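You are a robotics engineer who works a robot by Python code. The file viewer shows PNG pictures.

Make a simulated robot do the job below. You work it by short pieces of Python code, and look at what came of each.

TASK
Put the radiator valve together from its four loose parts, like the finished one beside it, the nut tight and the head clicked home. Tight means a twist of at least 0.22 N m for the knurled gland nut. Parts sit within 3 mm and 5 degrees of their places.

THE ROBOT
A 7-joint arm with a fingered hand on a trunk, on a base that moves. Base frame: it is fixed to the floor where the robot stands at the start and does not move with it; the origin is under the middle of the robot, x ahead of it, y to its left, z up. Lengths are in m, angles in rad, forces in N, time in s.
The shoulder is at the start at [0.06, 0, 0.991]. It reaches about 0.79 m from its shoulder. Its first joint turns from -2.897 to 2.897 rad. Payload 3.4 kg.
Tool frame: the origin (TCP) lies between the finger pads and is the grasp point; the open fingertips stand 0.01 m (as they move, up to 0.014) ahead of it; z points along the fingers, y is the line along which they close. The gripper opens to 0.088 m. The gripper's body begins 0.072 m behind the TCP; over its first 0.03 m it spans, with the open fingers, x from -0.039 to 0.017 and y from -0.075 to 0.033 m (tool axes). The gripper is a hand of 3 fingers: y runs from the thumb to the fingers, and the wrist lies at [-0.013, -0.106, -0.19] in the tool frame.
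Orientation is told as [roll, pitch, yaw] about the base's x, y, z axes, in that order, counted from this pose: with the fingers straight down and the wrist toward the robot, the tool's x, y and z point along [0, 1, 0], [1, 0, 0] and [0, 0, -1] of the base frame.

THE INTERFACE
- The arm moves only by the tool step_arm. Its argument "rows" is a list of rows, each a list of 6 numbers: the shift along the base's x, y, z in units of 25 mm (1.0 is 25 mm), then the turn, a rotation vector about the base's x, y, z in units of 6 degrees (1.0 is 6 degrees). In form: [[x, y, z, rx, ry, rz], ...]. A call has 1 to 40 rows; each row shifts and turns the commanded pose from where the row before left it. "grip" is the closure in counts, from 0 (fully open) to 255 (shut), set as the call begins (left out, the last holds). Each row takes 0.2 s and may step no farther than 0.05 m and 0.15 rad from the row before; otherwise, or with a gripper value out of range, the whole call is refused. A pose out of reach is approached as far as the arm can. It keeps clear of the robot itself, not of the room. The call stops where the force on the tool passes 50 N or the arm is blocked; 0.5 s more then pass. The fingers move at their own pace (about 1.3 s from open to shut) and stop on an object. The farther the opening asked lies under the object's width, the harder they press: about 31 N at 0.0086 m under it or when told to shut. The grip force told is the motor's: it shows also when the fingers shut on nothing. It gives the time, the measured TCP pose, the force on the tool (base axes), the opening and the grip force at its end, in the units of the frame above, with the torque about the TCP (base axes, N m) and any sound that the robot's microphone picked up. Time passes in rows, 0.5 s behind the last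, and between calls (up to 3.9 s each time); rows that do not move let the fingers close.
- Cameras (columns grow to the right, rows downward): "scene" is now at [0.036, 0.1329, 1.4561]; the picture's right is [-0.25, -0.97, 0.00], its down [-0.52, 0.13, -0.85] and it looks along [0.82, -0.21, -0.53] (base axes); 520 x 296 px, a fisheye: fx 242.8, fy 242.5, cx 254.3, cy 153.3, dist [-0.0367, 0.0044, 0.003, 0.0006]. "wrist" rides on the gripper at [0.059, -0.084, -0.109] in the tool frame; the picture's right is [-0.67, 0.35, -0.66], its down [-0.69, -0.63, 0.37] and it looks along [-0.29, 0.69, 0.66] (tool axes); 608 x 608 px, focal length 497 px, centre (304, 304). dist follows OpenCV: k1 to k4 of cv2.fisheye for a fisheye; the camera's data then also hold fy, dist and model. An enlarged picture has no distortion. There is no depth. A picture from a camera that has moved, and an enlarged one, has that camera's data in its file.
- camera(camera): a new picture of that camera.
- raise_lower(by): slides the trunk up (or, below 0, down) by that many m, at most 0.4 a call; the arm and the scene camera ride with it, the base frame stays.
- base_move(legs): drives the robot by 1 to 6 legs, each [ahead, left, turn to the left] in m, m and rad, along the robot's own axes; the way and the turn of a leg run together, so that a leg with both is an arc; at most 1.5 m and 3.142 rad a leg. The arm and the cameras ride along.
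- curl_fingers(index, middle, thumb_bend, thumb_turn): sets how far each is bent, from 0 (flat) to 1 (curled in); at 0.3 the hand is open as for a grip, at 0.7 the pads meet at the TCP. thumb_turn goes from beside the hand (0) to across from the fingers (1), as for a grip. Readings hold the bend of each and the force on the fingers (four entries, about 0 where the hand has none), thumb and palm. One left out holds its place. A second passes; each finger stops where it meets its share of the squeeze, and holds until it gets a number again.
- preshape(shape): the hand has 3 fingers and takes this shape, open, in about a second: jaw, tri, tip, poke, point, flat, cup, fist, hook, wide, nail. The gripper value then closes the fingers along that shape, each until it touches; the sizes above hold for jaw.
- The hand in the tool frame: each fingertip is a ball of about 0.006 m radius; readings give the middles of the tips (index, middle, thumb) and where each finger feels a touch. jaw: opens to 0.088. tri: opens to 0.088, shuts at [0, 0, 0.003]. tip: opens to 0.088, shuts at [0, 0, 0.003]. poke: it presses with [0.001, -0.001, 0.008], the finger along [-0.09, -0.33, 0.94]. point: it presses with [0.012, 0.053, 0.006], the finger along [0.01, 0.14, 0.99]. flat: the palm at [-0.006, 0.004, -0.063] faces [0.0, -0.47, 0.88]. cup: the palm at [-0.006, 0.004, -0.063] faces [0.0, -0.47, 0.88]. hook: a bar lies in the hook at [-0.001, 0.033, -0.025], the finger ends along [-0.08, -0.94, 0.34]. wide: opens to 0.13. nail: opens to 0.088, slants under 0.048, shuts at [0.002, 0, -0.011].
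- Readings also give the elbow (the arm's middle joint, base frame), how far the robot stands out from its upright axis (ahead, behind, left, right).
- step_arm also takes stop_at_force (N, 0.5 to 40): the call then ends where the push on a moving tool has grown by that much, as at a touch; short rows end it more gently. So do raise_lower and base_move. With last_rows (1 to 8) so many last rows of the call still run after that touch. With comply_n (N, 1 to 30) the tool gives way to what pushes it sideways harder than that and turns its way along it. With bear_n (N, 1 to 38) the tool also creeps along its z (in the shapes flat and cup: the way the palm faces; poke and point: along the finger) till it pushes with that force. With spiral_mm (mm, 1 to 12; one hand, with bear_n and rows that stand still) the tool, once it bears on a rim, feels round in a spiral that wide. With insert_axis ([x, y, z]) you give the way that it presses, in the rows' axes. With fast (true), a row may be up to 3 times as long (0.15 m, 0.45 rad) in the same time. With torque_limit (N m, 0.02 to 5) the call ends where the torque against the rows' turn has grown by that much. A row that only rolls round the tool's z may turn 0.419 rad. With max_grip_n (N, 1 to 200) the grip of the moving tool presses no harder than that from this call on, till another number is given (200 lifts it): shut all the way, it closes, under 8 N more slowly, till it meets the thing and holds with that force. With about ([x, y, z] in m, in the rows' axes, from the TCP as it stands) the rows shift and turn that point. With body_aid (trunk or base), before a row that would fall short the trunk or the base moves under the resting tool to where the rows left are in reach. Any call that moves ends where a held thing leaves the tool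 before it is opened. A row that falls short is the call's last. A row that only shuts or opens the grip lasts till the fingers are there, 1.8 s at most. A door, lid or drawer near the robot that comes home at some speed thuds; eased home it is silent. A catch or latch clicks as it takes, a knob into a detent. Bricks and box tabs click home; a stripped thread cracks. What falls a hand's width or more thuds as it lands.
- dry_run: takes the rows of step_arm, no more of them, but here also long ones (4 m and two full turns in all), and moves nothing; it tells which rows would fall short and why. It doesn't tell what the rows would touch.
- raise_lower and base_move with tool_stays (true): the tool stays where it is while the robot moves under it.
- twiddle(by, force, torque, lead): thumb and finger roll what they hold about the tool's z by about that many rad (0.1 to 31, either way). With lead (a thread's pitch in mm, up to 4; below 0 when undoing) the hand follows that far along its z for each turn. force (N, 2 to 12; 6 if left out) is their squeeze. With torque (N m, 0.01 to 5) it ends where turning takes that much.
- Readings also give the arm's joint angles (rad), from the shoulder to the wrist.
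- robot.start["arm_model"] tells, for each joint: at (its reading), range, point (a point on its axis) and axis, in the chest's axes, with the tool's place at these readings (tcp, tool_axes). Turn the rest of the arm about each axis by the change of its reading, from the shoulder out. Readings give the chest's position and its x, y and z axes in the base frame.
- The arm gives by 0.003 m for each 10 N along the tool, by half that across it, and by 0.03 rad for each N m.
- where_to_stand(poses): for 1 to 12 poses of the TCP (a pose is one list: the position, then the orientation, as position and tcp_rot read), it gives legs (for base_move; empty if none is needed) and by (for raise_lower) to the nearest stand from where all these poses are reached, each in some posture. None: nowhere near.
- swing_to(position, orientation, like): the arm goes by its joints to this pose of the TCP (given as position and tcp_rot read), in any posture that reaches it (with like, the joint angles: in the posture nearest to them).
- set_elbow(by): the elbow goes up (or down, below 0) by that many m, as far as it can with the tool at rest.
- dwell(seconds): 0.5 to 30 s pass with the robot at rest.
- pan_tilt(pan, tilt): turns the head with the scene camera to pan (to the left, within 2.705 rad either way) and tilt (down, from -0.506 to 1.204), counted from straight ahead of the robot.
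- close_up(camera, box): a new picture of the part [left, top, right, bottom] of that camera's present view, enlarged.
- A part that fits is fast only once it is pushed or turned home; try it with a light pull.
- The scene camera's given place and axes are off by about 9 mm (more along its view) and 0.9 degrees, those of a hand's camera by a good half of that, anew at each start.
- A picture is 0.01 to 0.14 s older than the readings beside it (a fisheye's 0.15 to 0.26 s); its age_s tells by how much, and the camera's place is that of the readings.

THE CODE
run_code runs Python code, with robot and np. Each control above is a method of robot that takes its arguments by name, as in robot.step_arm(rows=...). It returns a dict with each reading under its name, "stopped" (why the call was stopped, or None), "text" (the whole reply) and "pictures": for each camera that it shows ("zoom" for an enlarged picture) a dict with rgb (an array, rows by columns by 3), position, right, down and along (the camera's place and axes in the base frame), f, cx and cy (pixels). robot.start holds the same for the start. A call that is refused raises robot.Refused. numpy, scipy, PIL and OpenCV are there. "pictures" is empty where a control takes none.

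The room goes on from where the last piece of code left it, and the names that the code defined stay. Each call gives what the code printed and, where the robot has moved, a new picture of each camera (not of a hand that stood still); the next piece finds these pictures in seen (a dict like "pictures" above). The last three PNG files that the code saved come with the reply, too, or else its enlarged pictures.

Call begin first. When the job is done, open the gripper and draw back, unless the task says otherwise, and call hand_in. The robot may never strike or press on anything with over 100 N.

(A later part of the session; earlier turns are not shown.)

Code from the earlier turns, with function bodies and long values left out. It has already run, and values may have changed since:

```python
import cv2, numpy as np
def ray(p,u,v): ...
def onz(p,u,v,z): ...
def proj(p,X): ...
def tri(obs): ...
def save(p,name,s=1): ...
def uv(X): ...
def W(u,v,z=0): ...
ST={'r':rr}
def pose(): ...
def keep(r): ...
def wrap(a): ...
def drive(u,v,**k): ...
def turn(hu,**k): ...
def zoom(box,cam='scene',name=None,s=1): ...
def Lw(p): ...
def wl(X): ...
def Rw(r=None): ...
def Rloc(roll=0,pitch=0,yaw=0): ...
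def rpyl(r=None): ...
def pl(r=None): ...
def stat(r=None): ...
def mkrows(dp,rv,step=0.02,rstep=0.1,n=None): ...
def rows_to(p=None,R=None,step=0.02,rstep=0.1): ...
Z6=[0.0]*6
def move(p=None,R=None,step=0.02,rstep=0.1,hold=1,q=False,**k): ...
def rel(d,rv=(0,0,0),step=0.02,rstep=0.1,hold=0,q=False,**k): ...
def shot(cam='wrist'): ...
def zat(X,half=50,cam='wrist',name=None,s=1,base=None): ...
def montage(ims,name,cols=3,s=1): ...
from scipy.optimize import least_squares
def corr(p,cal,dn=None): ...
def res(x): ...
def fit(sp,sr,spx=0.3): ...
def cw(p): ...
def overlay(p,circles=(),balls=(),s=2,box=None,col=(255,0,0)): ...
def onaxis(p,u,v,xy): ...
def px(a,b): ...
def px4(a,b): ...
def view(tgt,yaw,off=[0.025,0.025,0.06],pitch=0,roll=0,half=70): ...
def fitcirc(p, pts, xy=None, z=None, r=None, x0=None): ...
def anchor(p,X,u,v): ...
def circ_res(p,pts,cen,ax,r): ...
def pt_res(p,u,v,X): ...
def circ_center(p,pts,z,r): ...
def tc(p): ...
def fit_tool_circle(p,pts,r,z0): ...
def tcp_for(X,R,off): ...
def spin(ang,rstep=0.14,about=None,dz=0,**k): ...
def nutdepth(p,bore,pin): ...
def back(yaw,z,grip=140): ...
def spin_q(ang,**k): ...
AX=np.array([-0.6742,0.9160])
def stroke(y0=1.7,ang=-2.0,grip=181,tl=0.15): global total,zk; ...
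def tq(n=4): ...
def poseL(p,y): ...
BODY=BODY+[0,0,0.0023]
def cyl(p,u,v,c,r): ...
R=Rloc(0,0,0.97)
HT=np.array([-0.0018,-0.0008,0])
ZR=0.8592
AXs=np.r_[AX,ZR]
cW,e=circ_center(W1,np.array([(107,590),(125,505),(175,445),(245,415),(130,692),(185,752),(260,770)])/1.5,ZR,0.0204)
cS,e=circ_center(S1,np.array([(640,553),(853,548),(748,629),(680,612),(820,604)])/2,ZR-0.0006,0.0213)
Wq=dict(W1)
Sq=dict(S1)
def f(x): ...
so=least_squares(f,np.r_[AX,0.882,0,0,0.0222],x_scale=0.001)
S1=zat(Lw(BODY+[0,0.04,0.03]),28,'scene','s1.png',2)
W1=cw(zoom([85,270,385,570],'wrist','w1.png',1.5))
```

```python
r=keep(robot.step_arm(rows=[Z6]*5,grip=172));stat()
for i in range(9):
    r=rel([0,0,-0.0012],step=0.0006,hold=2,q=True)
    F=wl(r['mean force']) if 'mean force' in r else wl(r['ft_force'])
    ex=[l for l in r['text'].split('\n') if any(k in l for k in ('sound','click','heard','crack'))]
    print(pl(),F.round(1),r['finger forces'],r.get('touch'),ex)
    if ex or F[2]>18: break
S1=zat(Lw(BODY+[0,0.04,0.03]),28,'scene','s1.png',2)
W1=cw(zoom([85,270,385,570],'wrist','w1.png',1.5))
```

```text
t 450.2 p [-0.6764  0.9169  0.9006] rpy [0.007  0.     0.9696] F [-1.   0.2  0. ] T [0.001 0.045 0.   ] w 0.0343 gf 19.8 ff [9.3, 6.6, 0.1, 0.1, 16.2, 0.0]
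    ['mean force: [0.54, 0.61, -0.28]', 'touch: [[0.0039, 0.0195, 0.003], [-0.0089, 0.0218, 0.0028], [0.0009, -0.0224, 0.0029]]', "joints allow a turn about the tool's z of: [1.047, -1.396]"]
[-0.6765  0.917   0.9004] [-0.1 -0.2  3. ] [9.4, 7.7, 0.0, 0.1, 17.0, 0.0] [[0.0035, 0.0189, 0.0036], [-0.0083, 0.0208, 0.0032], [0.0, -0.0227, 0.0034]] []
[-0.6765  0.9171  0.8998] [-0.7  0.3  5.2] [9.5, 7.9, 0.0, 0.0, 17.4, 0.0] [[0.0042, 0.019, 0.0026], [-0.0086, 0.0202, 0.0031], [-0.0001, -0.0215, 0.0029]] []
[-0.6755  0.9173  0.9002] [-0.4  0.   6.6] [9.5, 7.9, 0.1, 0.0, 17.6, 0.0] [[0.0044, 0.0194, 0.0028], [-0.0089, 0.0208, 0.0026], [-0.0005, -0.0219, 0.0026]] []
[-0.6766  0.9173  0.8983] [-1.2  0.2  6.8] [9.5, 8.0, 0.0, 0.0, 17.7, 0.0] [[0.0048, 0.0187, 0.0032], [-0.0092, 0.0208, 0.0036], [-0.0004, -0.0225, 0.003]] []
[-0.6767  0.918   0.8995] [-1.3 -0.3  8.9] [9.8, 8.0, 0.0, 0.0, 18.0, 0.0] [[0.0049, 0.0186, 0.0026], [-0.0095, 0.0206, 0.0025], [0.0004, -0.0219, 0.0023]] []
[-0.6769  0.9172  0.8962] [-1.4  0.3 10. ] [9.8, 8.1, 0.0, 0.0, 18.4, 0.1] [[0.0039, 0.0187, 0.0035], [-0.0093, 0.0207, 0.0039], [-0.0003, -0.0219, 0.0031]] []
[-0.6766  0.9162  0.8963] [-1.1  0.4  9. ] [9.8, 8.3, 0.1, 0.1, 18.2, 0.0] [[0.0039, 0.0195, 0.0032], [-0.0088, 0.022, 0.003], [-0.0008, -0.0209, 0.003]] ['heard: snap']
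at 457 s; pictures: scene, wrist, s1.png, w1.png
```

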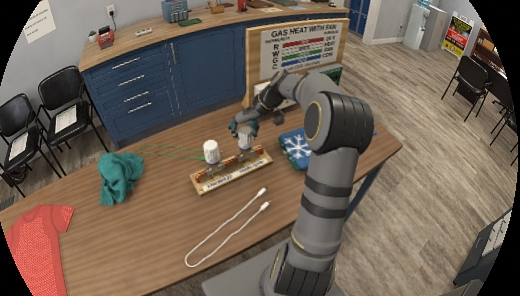

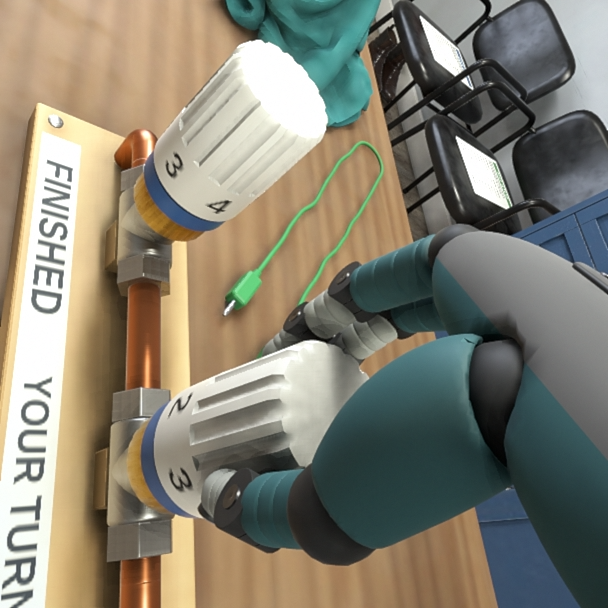

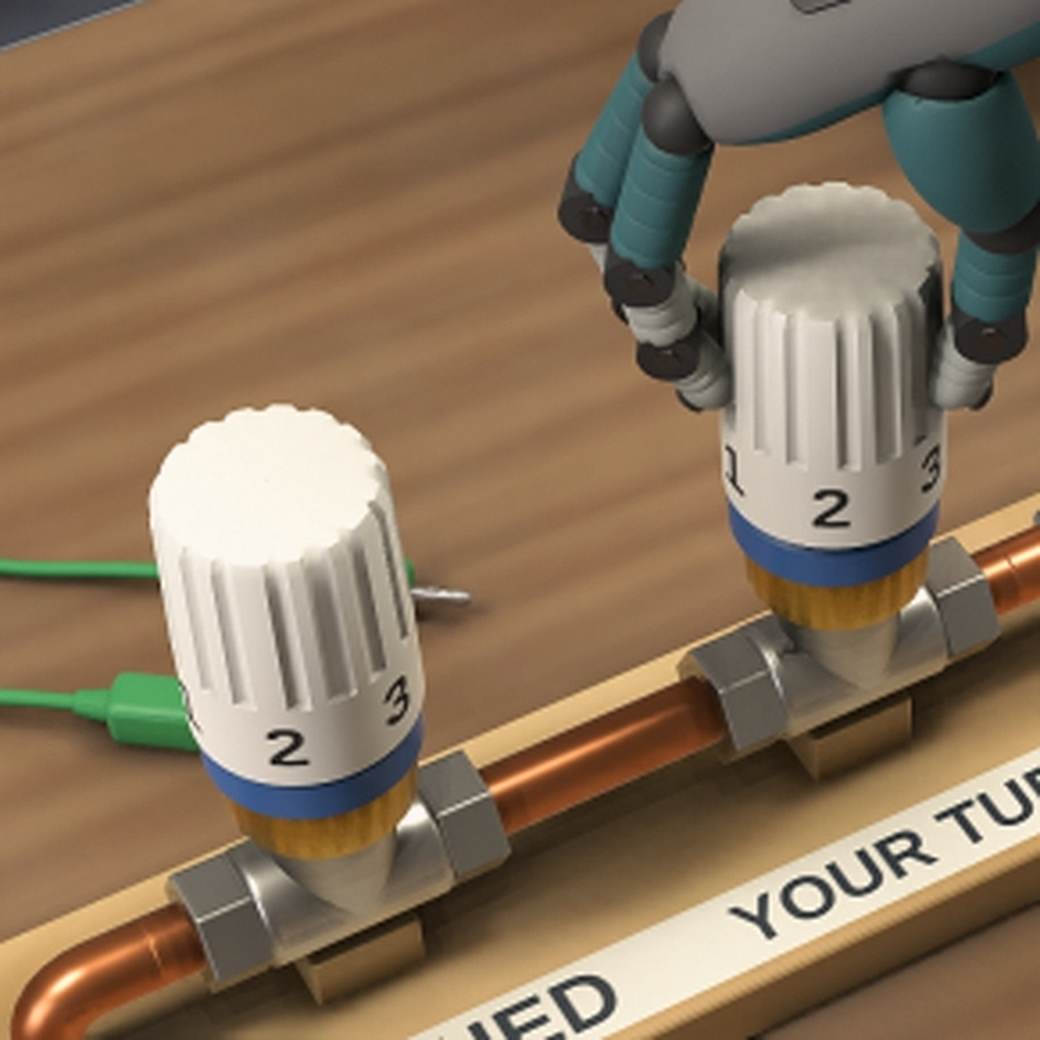

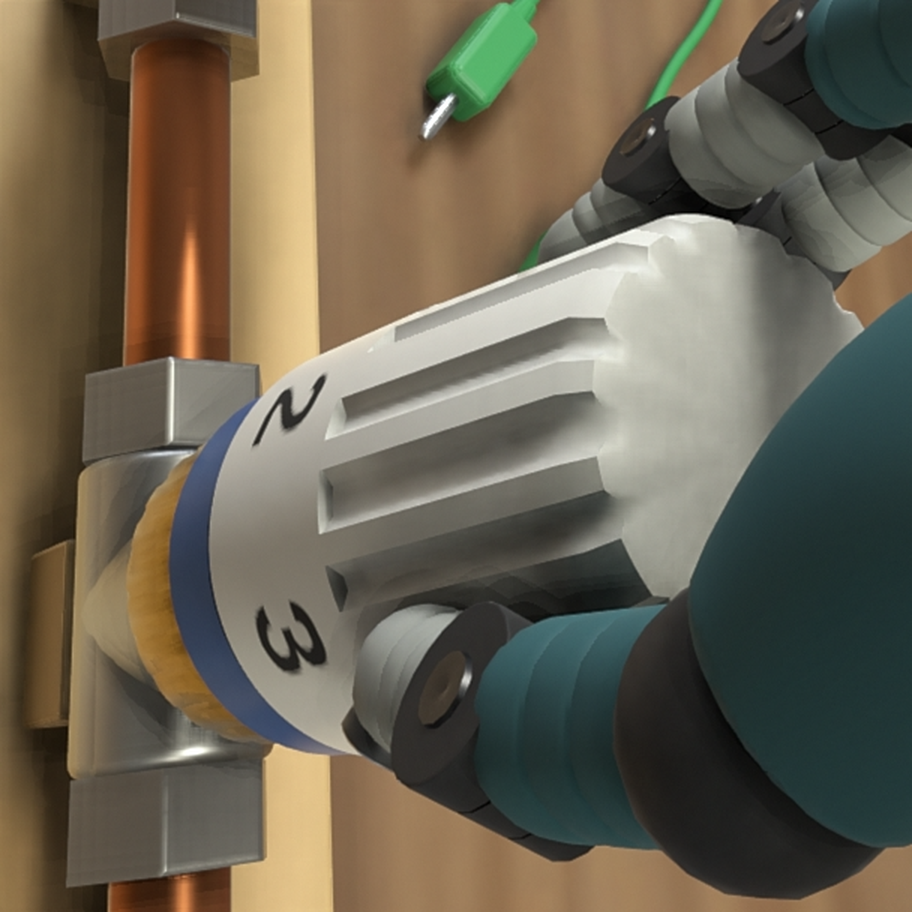

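```python
for i in range(8):
    r=rel([0,0,0.0009],step=0.0009,hold=2,q=True)
    F=wl(r['mean force']);ex=[l for l in r['text'].split('\n') if 'heard' in l]
    print(pl(),F.round(1),ex)
    if ex or F[2]<-3: break
zp=zoom([85,270,385,570],'wrist','w1.png',1.5)
r=rel([0,0,-0.0015],step=0.0008,hold=2)
r=keep(robot.step_arm(rows=[Z6]*6,grip=50));stat()
rel([0,0,0.075],step=0.008,hold=2)
S1=zat(Lw(BODY+[0,0.05,0.03]),28,'scene','s1.png',2)
```

```text
[-0.6766  0.9161  0.8961] [-1.5 -0.2  7.1] []
[-0.6766  0.9161  0.8963] [-1.4  0.4  5.7] []
[-0.6766  0.9161  0.8965] [-1.3  0.3  3.5] []
[-0.6765  0.9161  0.8967] [-1.5  0.7  1.3] []
[-0.6765  0.9161  0.8967] [-1.7  0.8  0.7] []
[-0.6772  0.9186  0.8961] [-2.3  1.2 -1.5] []
[-0.6773  0.9187  0.8964] [-0.6  0.6 -3.9] []
t 462.4 p [-0.6771  0.9185  0.8961] rpy [0.008  0.     0.9686] F [-1.6  1.4 -1.8] T [-0.035  0.041  0.   ] w 0.0333 gf 16.5 ff [9.6, 7.1, 0.1, 0.0, 16.9, 0.0]
    ['mean force: [2.45, -0.12, -0.56]', 'touch: [[0.0037, 0.0189, 0.0025], [-0.0094, 0.0212, 0.0026], [0.0001, -0.0218, 0.0025]]', "joints allow a turn about the tool's z of: [1.047, -1.396]"]
t 464.8 p [-0.6769  0.9184  0.8957] rpy [0.008  0.     0.9686] F [ 0.2 -0.   0.9] T [0.041 0.035 0.   ] w 0.0737 gf 0.0 ff [0.0, 0.1, 0.0, 0.1, 0.0, 0.1]
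    ['mean force: [0.7, -0.05, 0.05]', "joints allow a turn about the tool's z of: [1.047, -1.396]"]
t 467.4 p [-0.6771  0.9175  0.9703] rpy [0.008  0.     0.9686] F [0.4 0.7 0. ] T [-0.005 -0.009 -0.01 ] w 0.0737 gf 0.0 ff [0.1, 0.1, 0.0, 0.1, 0.0, 0.1]
    ['mean force: [0.04, 0.14, -0.07]', "joints allow a turn about the tool's z of: [1.222, -1.047]"]
at 467 s; pictures: scene, wrist, w1.png, s1.png
```

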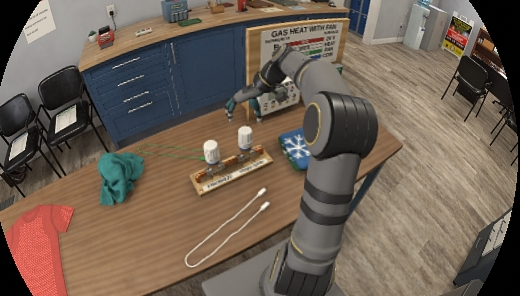

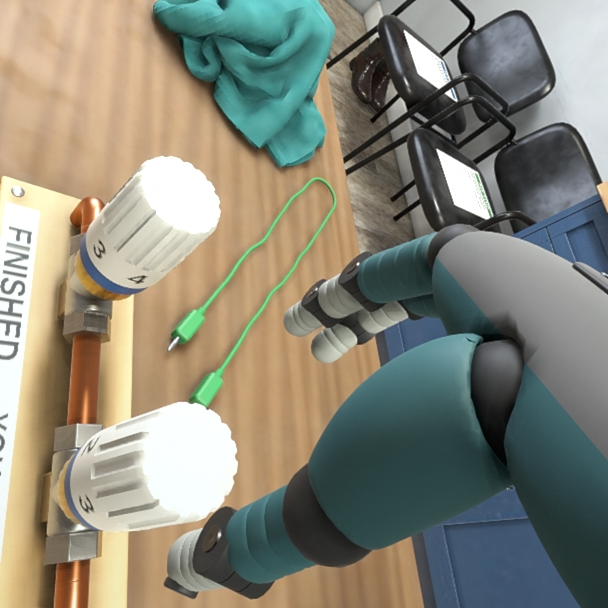

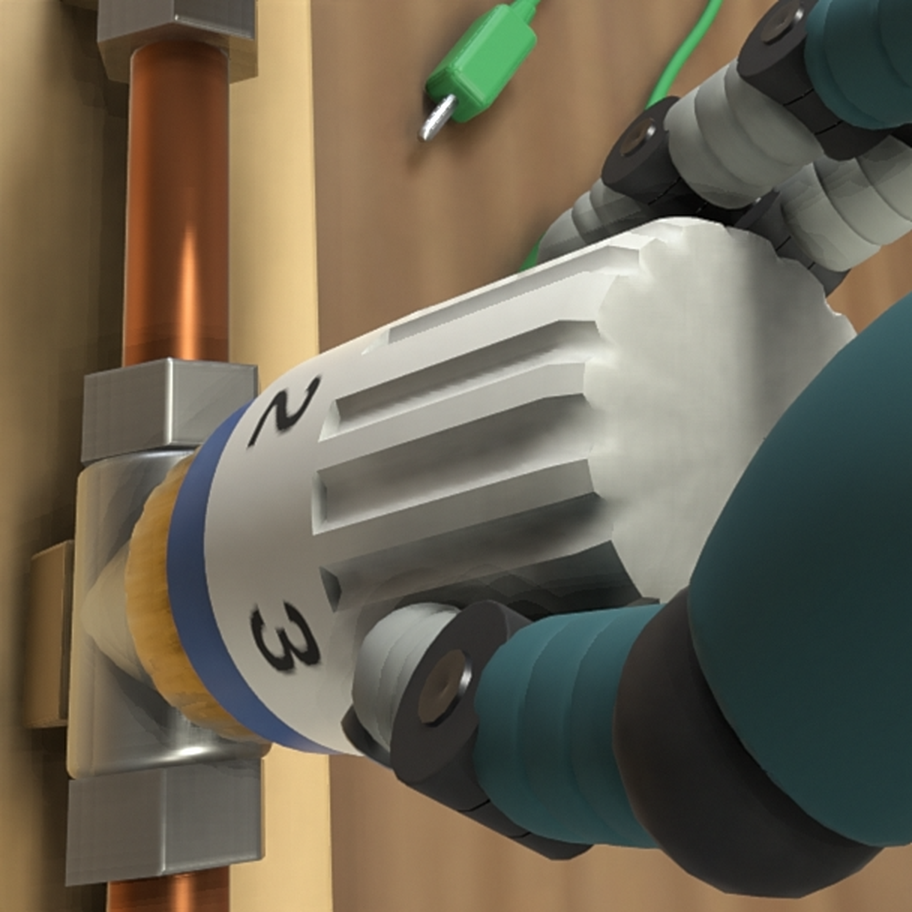

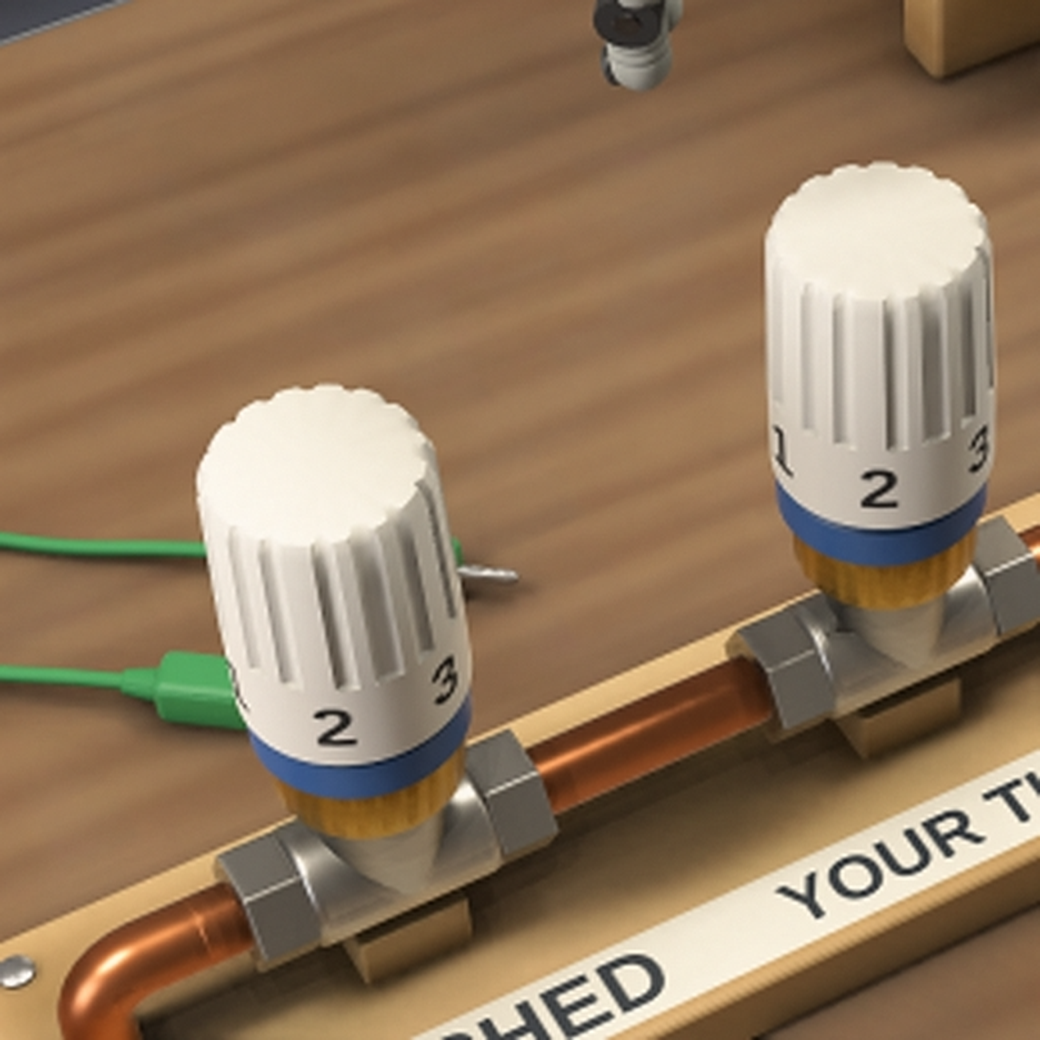

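```python
move([-0.84,0.78,1.0],Rloc(0,0,0.3),grip=0,q=True)
drive(1.40,-0.85)
keep(robot.pan_tilt(pan=0.0,tilt=0.7))
stat()
E0=shot('scene')
E1=zat(Lw([-0.683,0.952,0.85]),27,'scene','e1.png',2,base=E0)
E2=zoom([180,50,430,260],'scene','e2.png',2)
```

```text
at [ 1.3993 -0.8415  0.    ] -3.133
t 474.1 p [-1.0674  0.5926  1.0005] rpy [-0.007  -0.001   0.2986] F [-0.3 -1.2 -0.7] T [ 0.04 -0.01  0.01] w 0.082 gf 0.1 ff [0.0, 0.0, 0.0, 0.0, 0.0, 0.0]
at 475 s; pictures: scene, wrist, e1.png, e2.png
```

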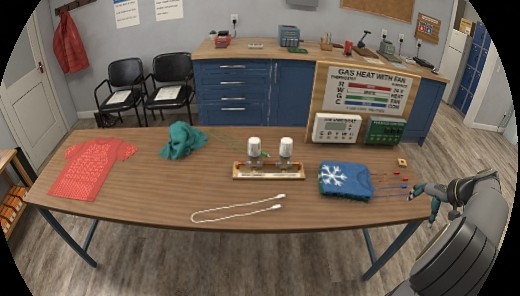

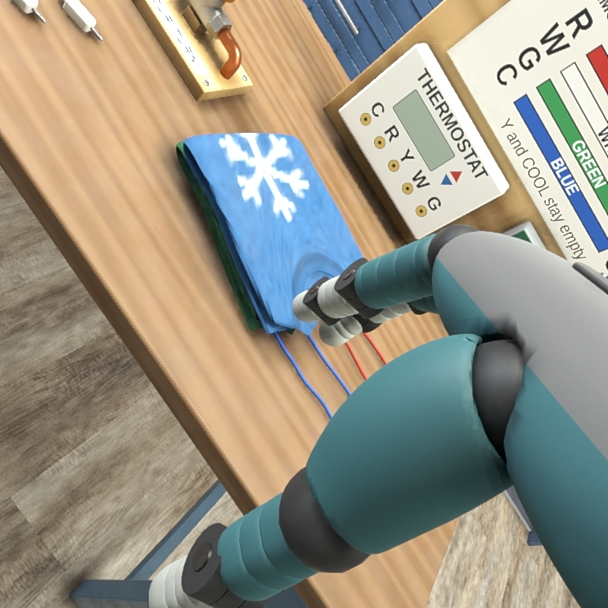

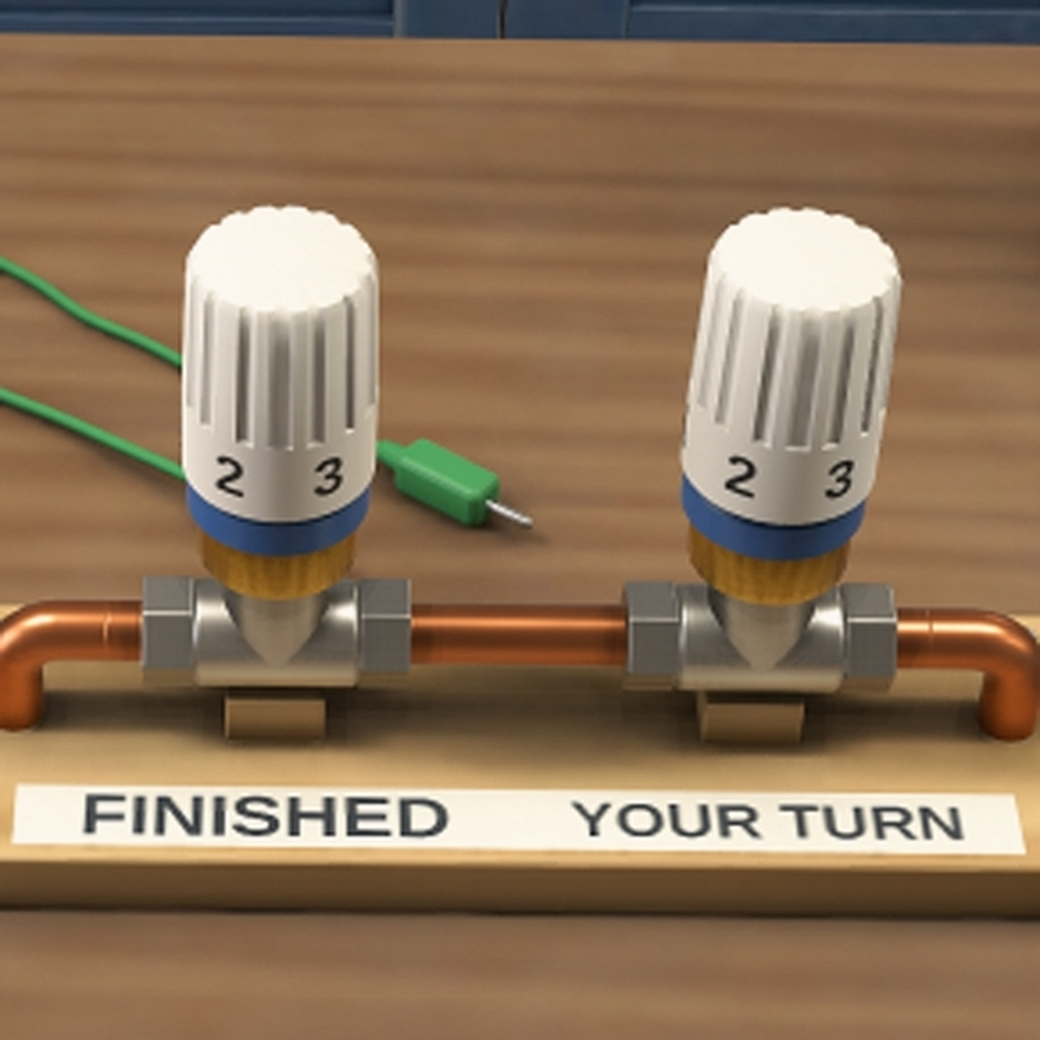

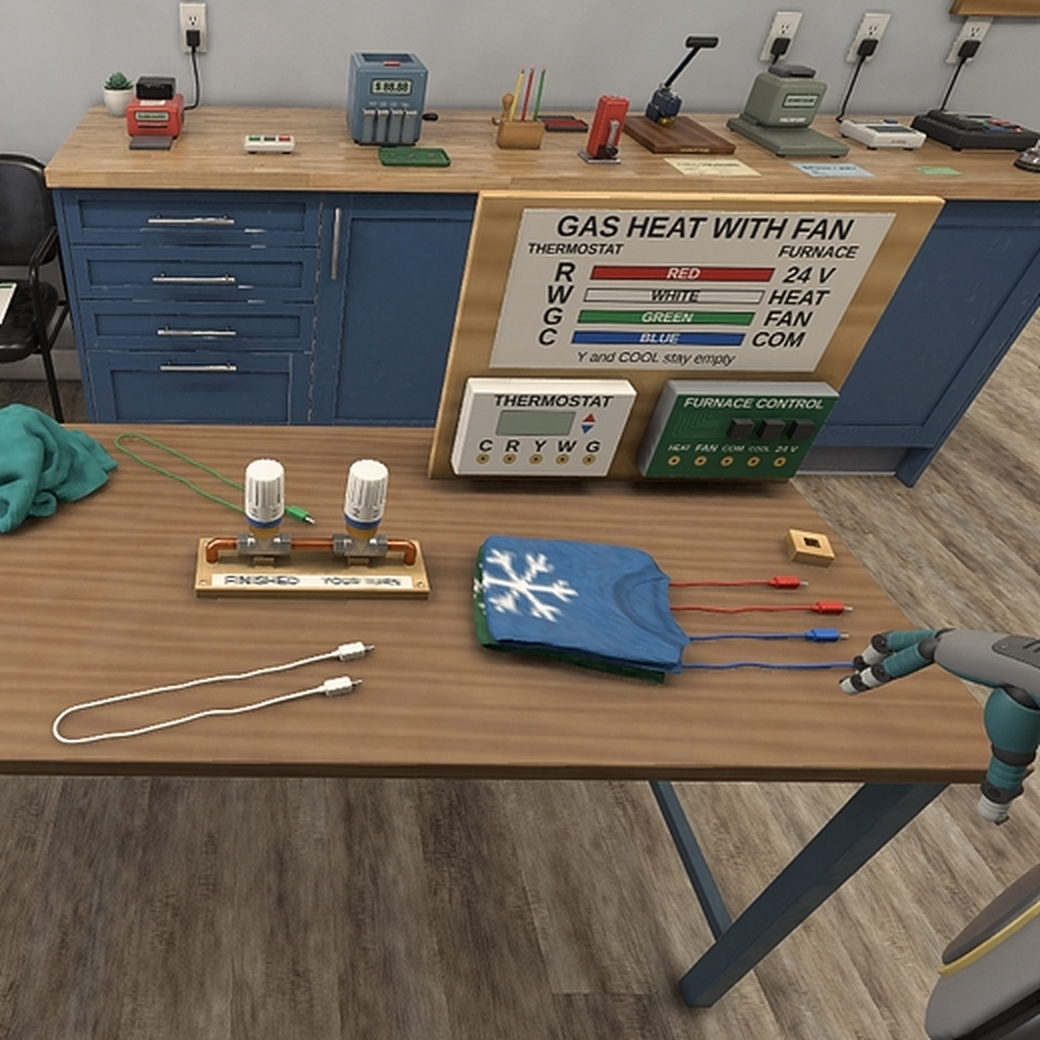

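Request:
hand_in()

```text
Handed in.
```

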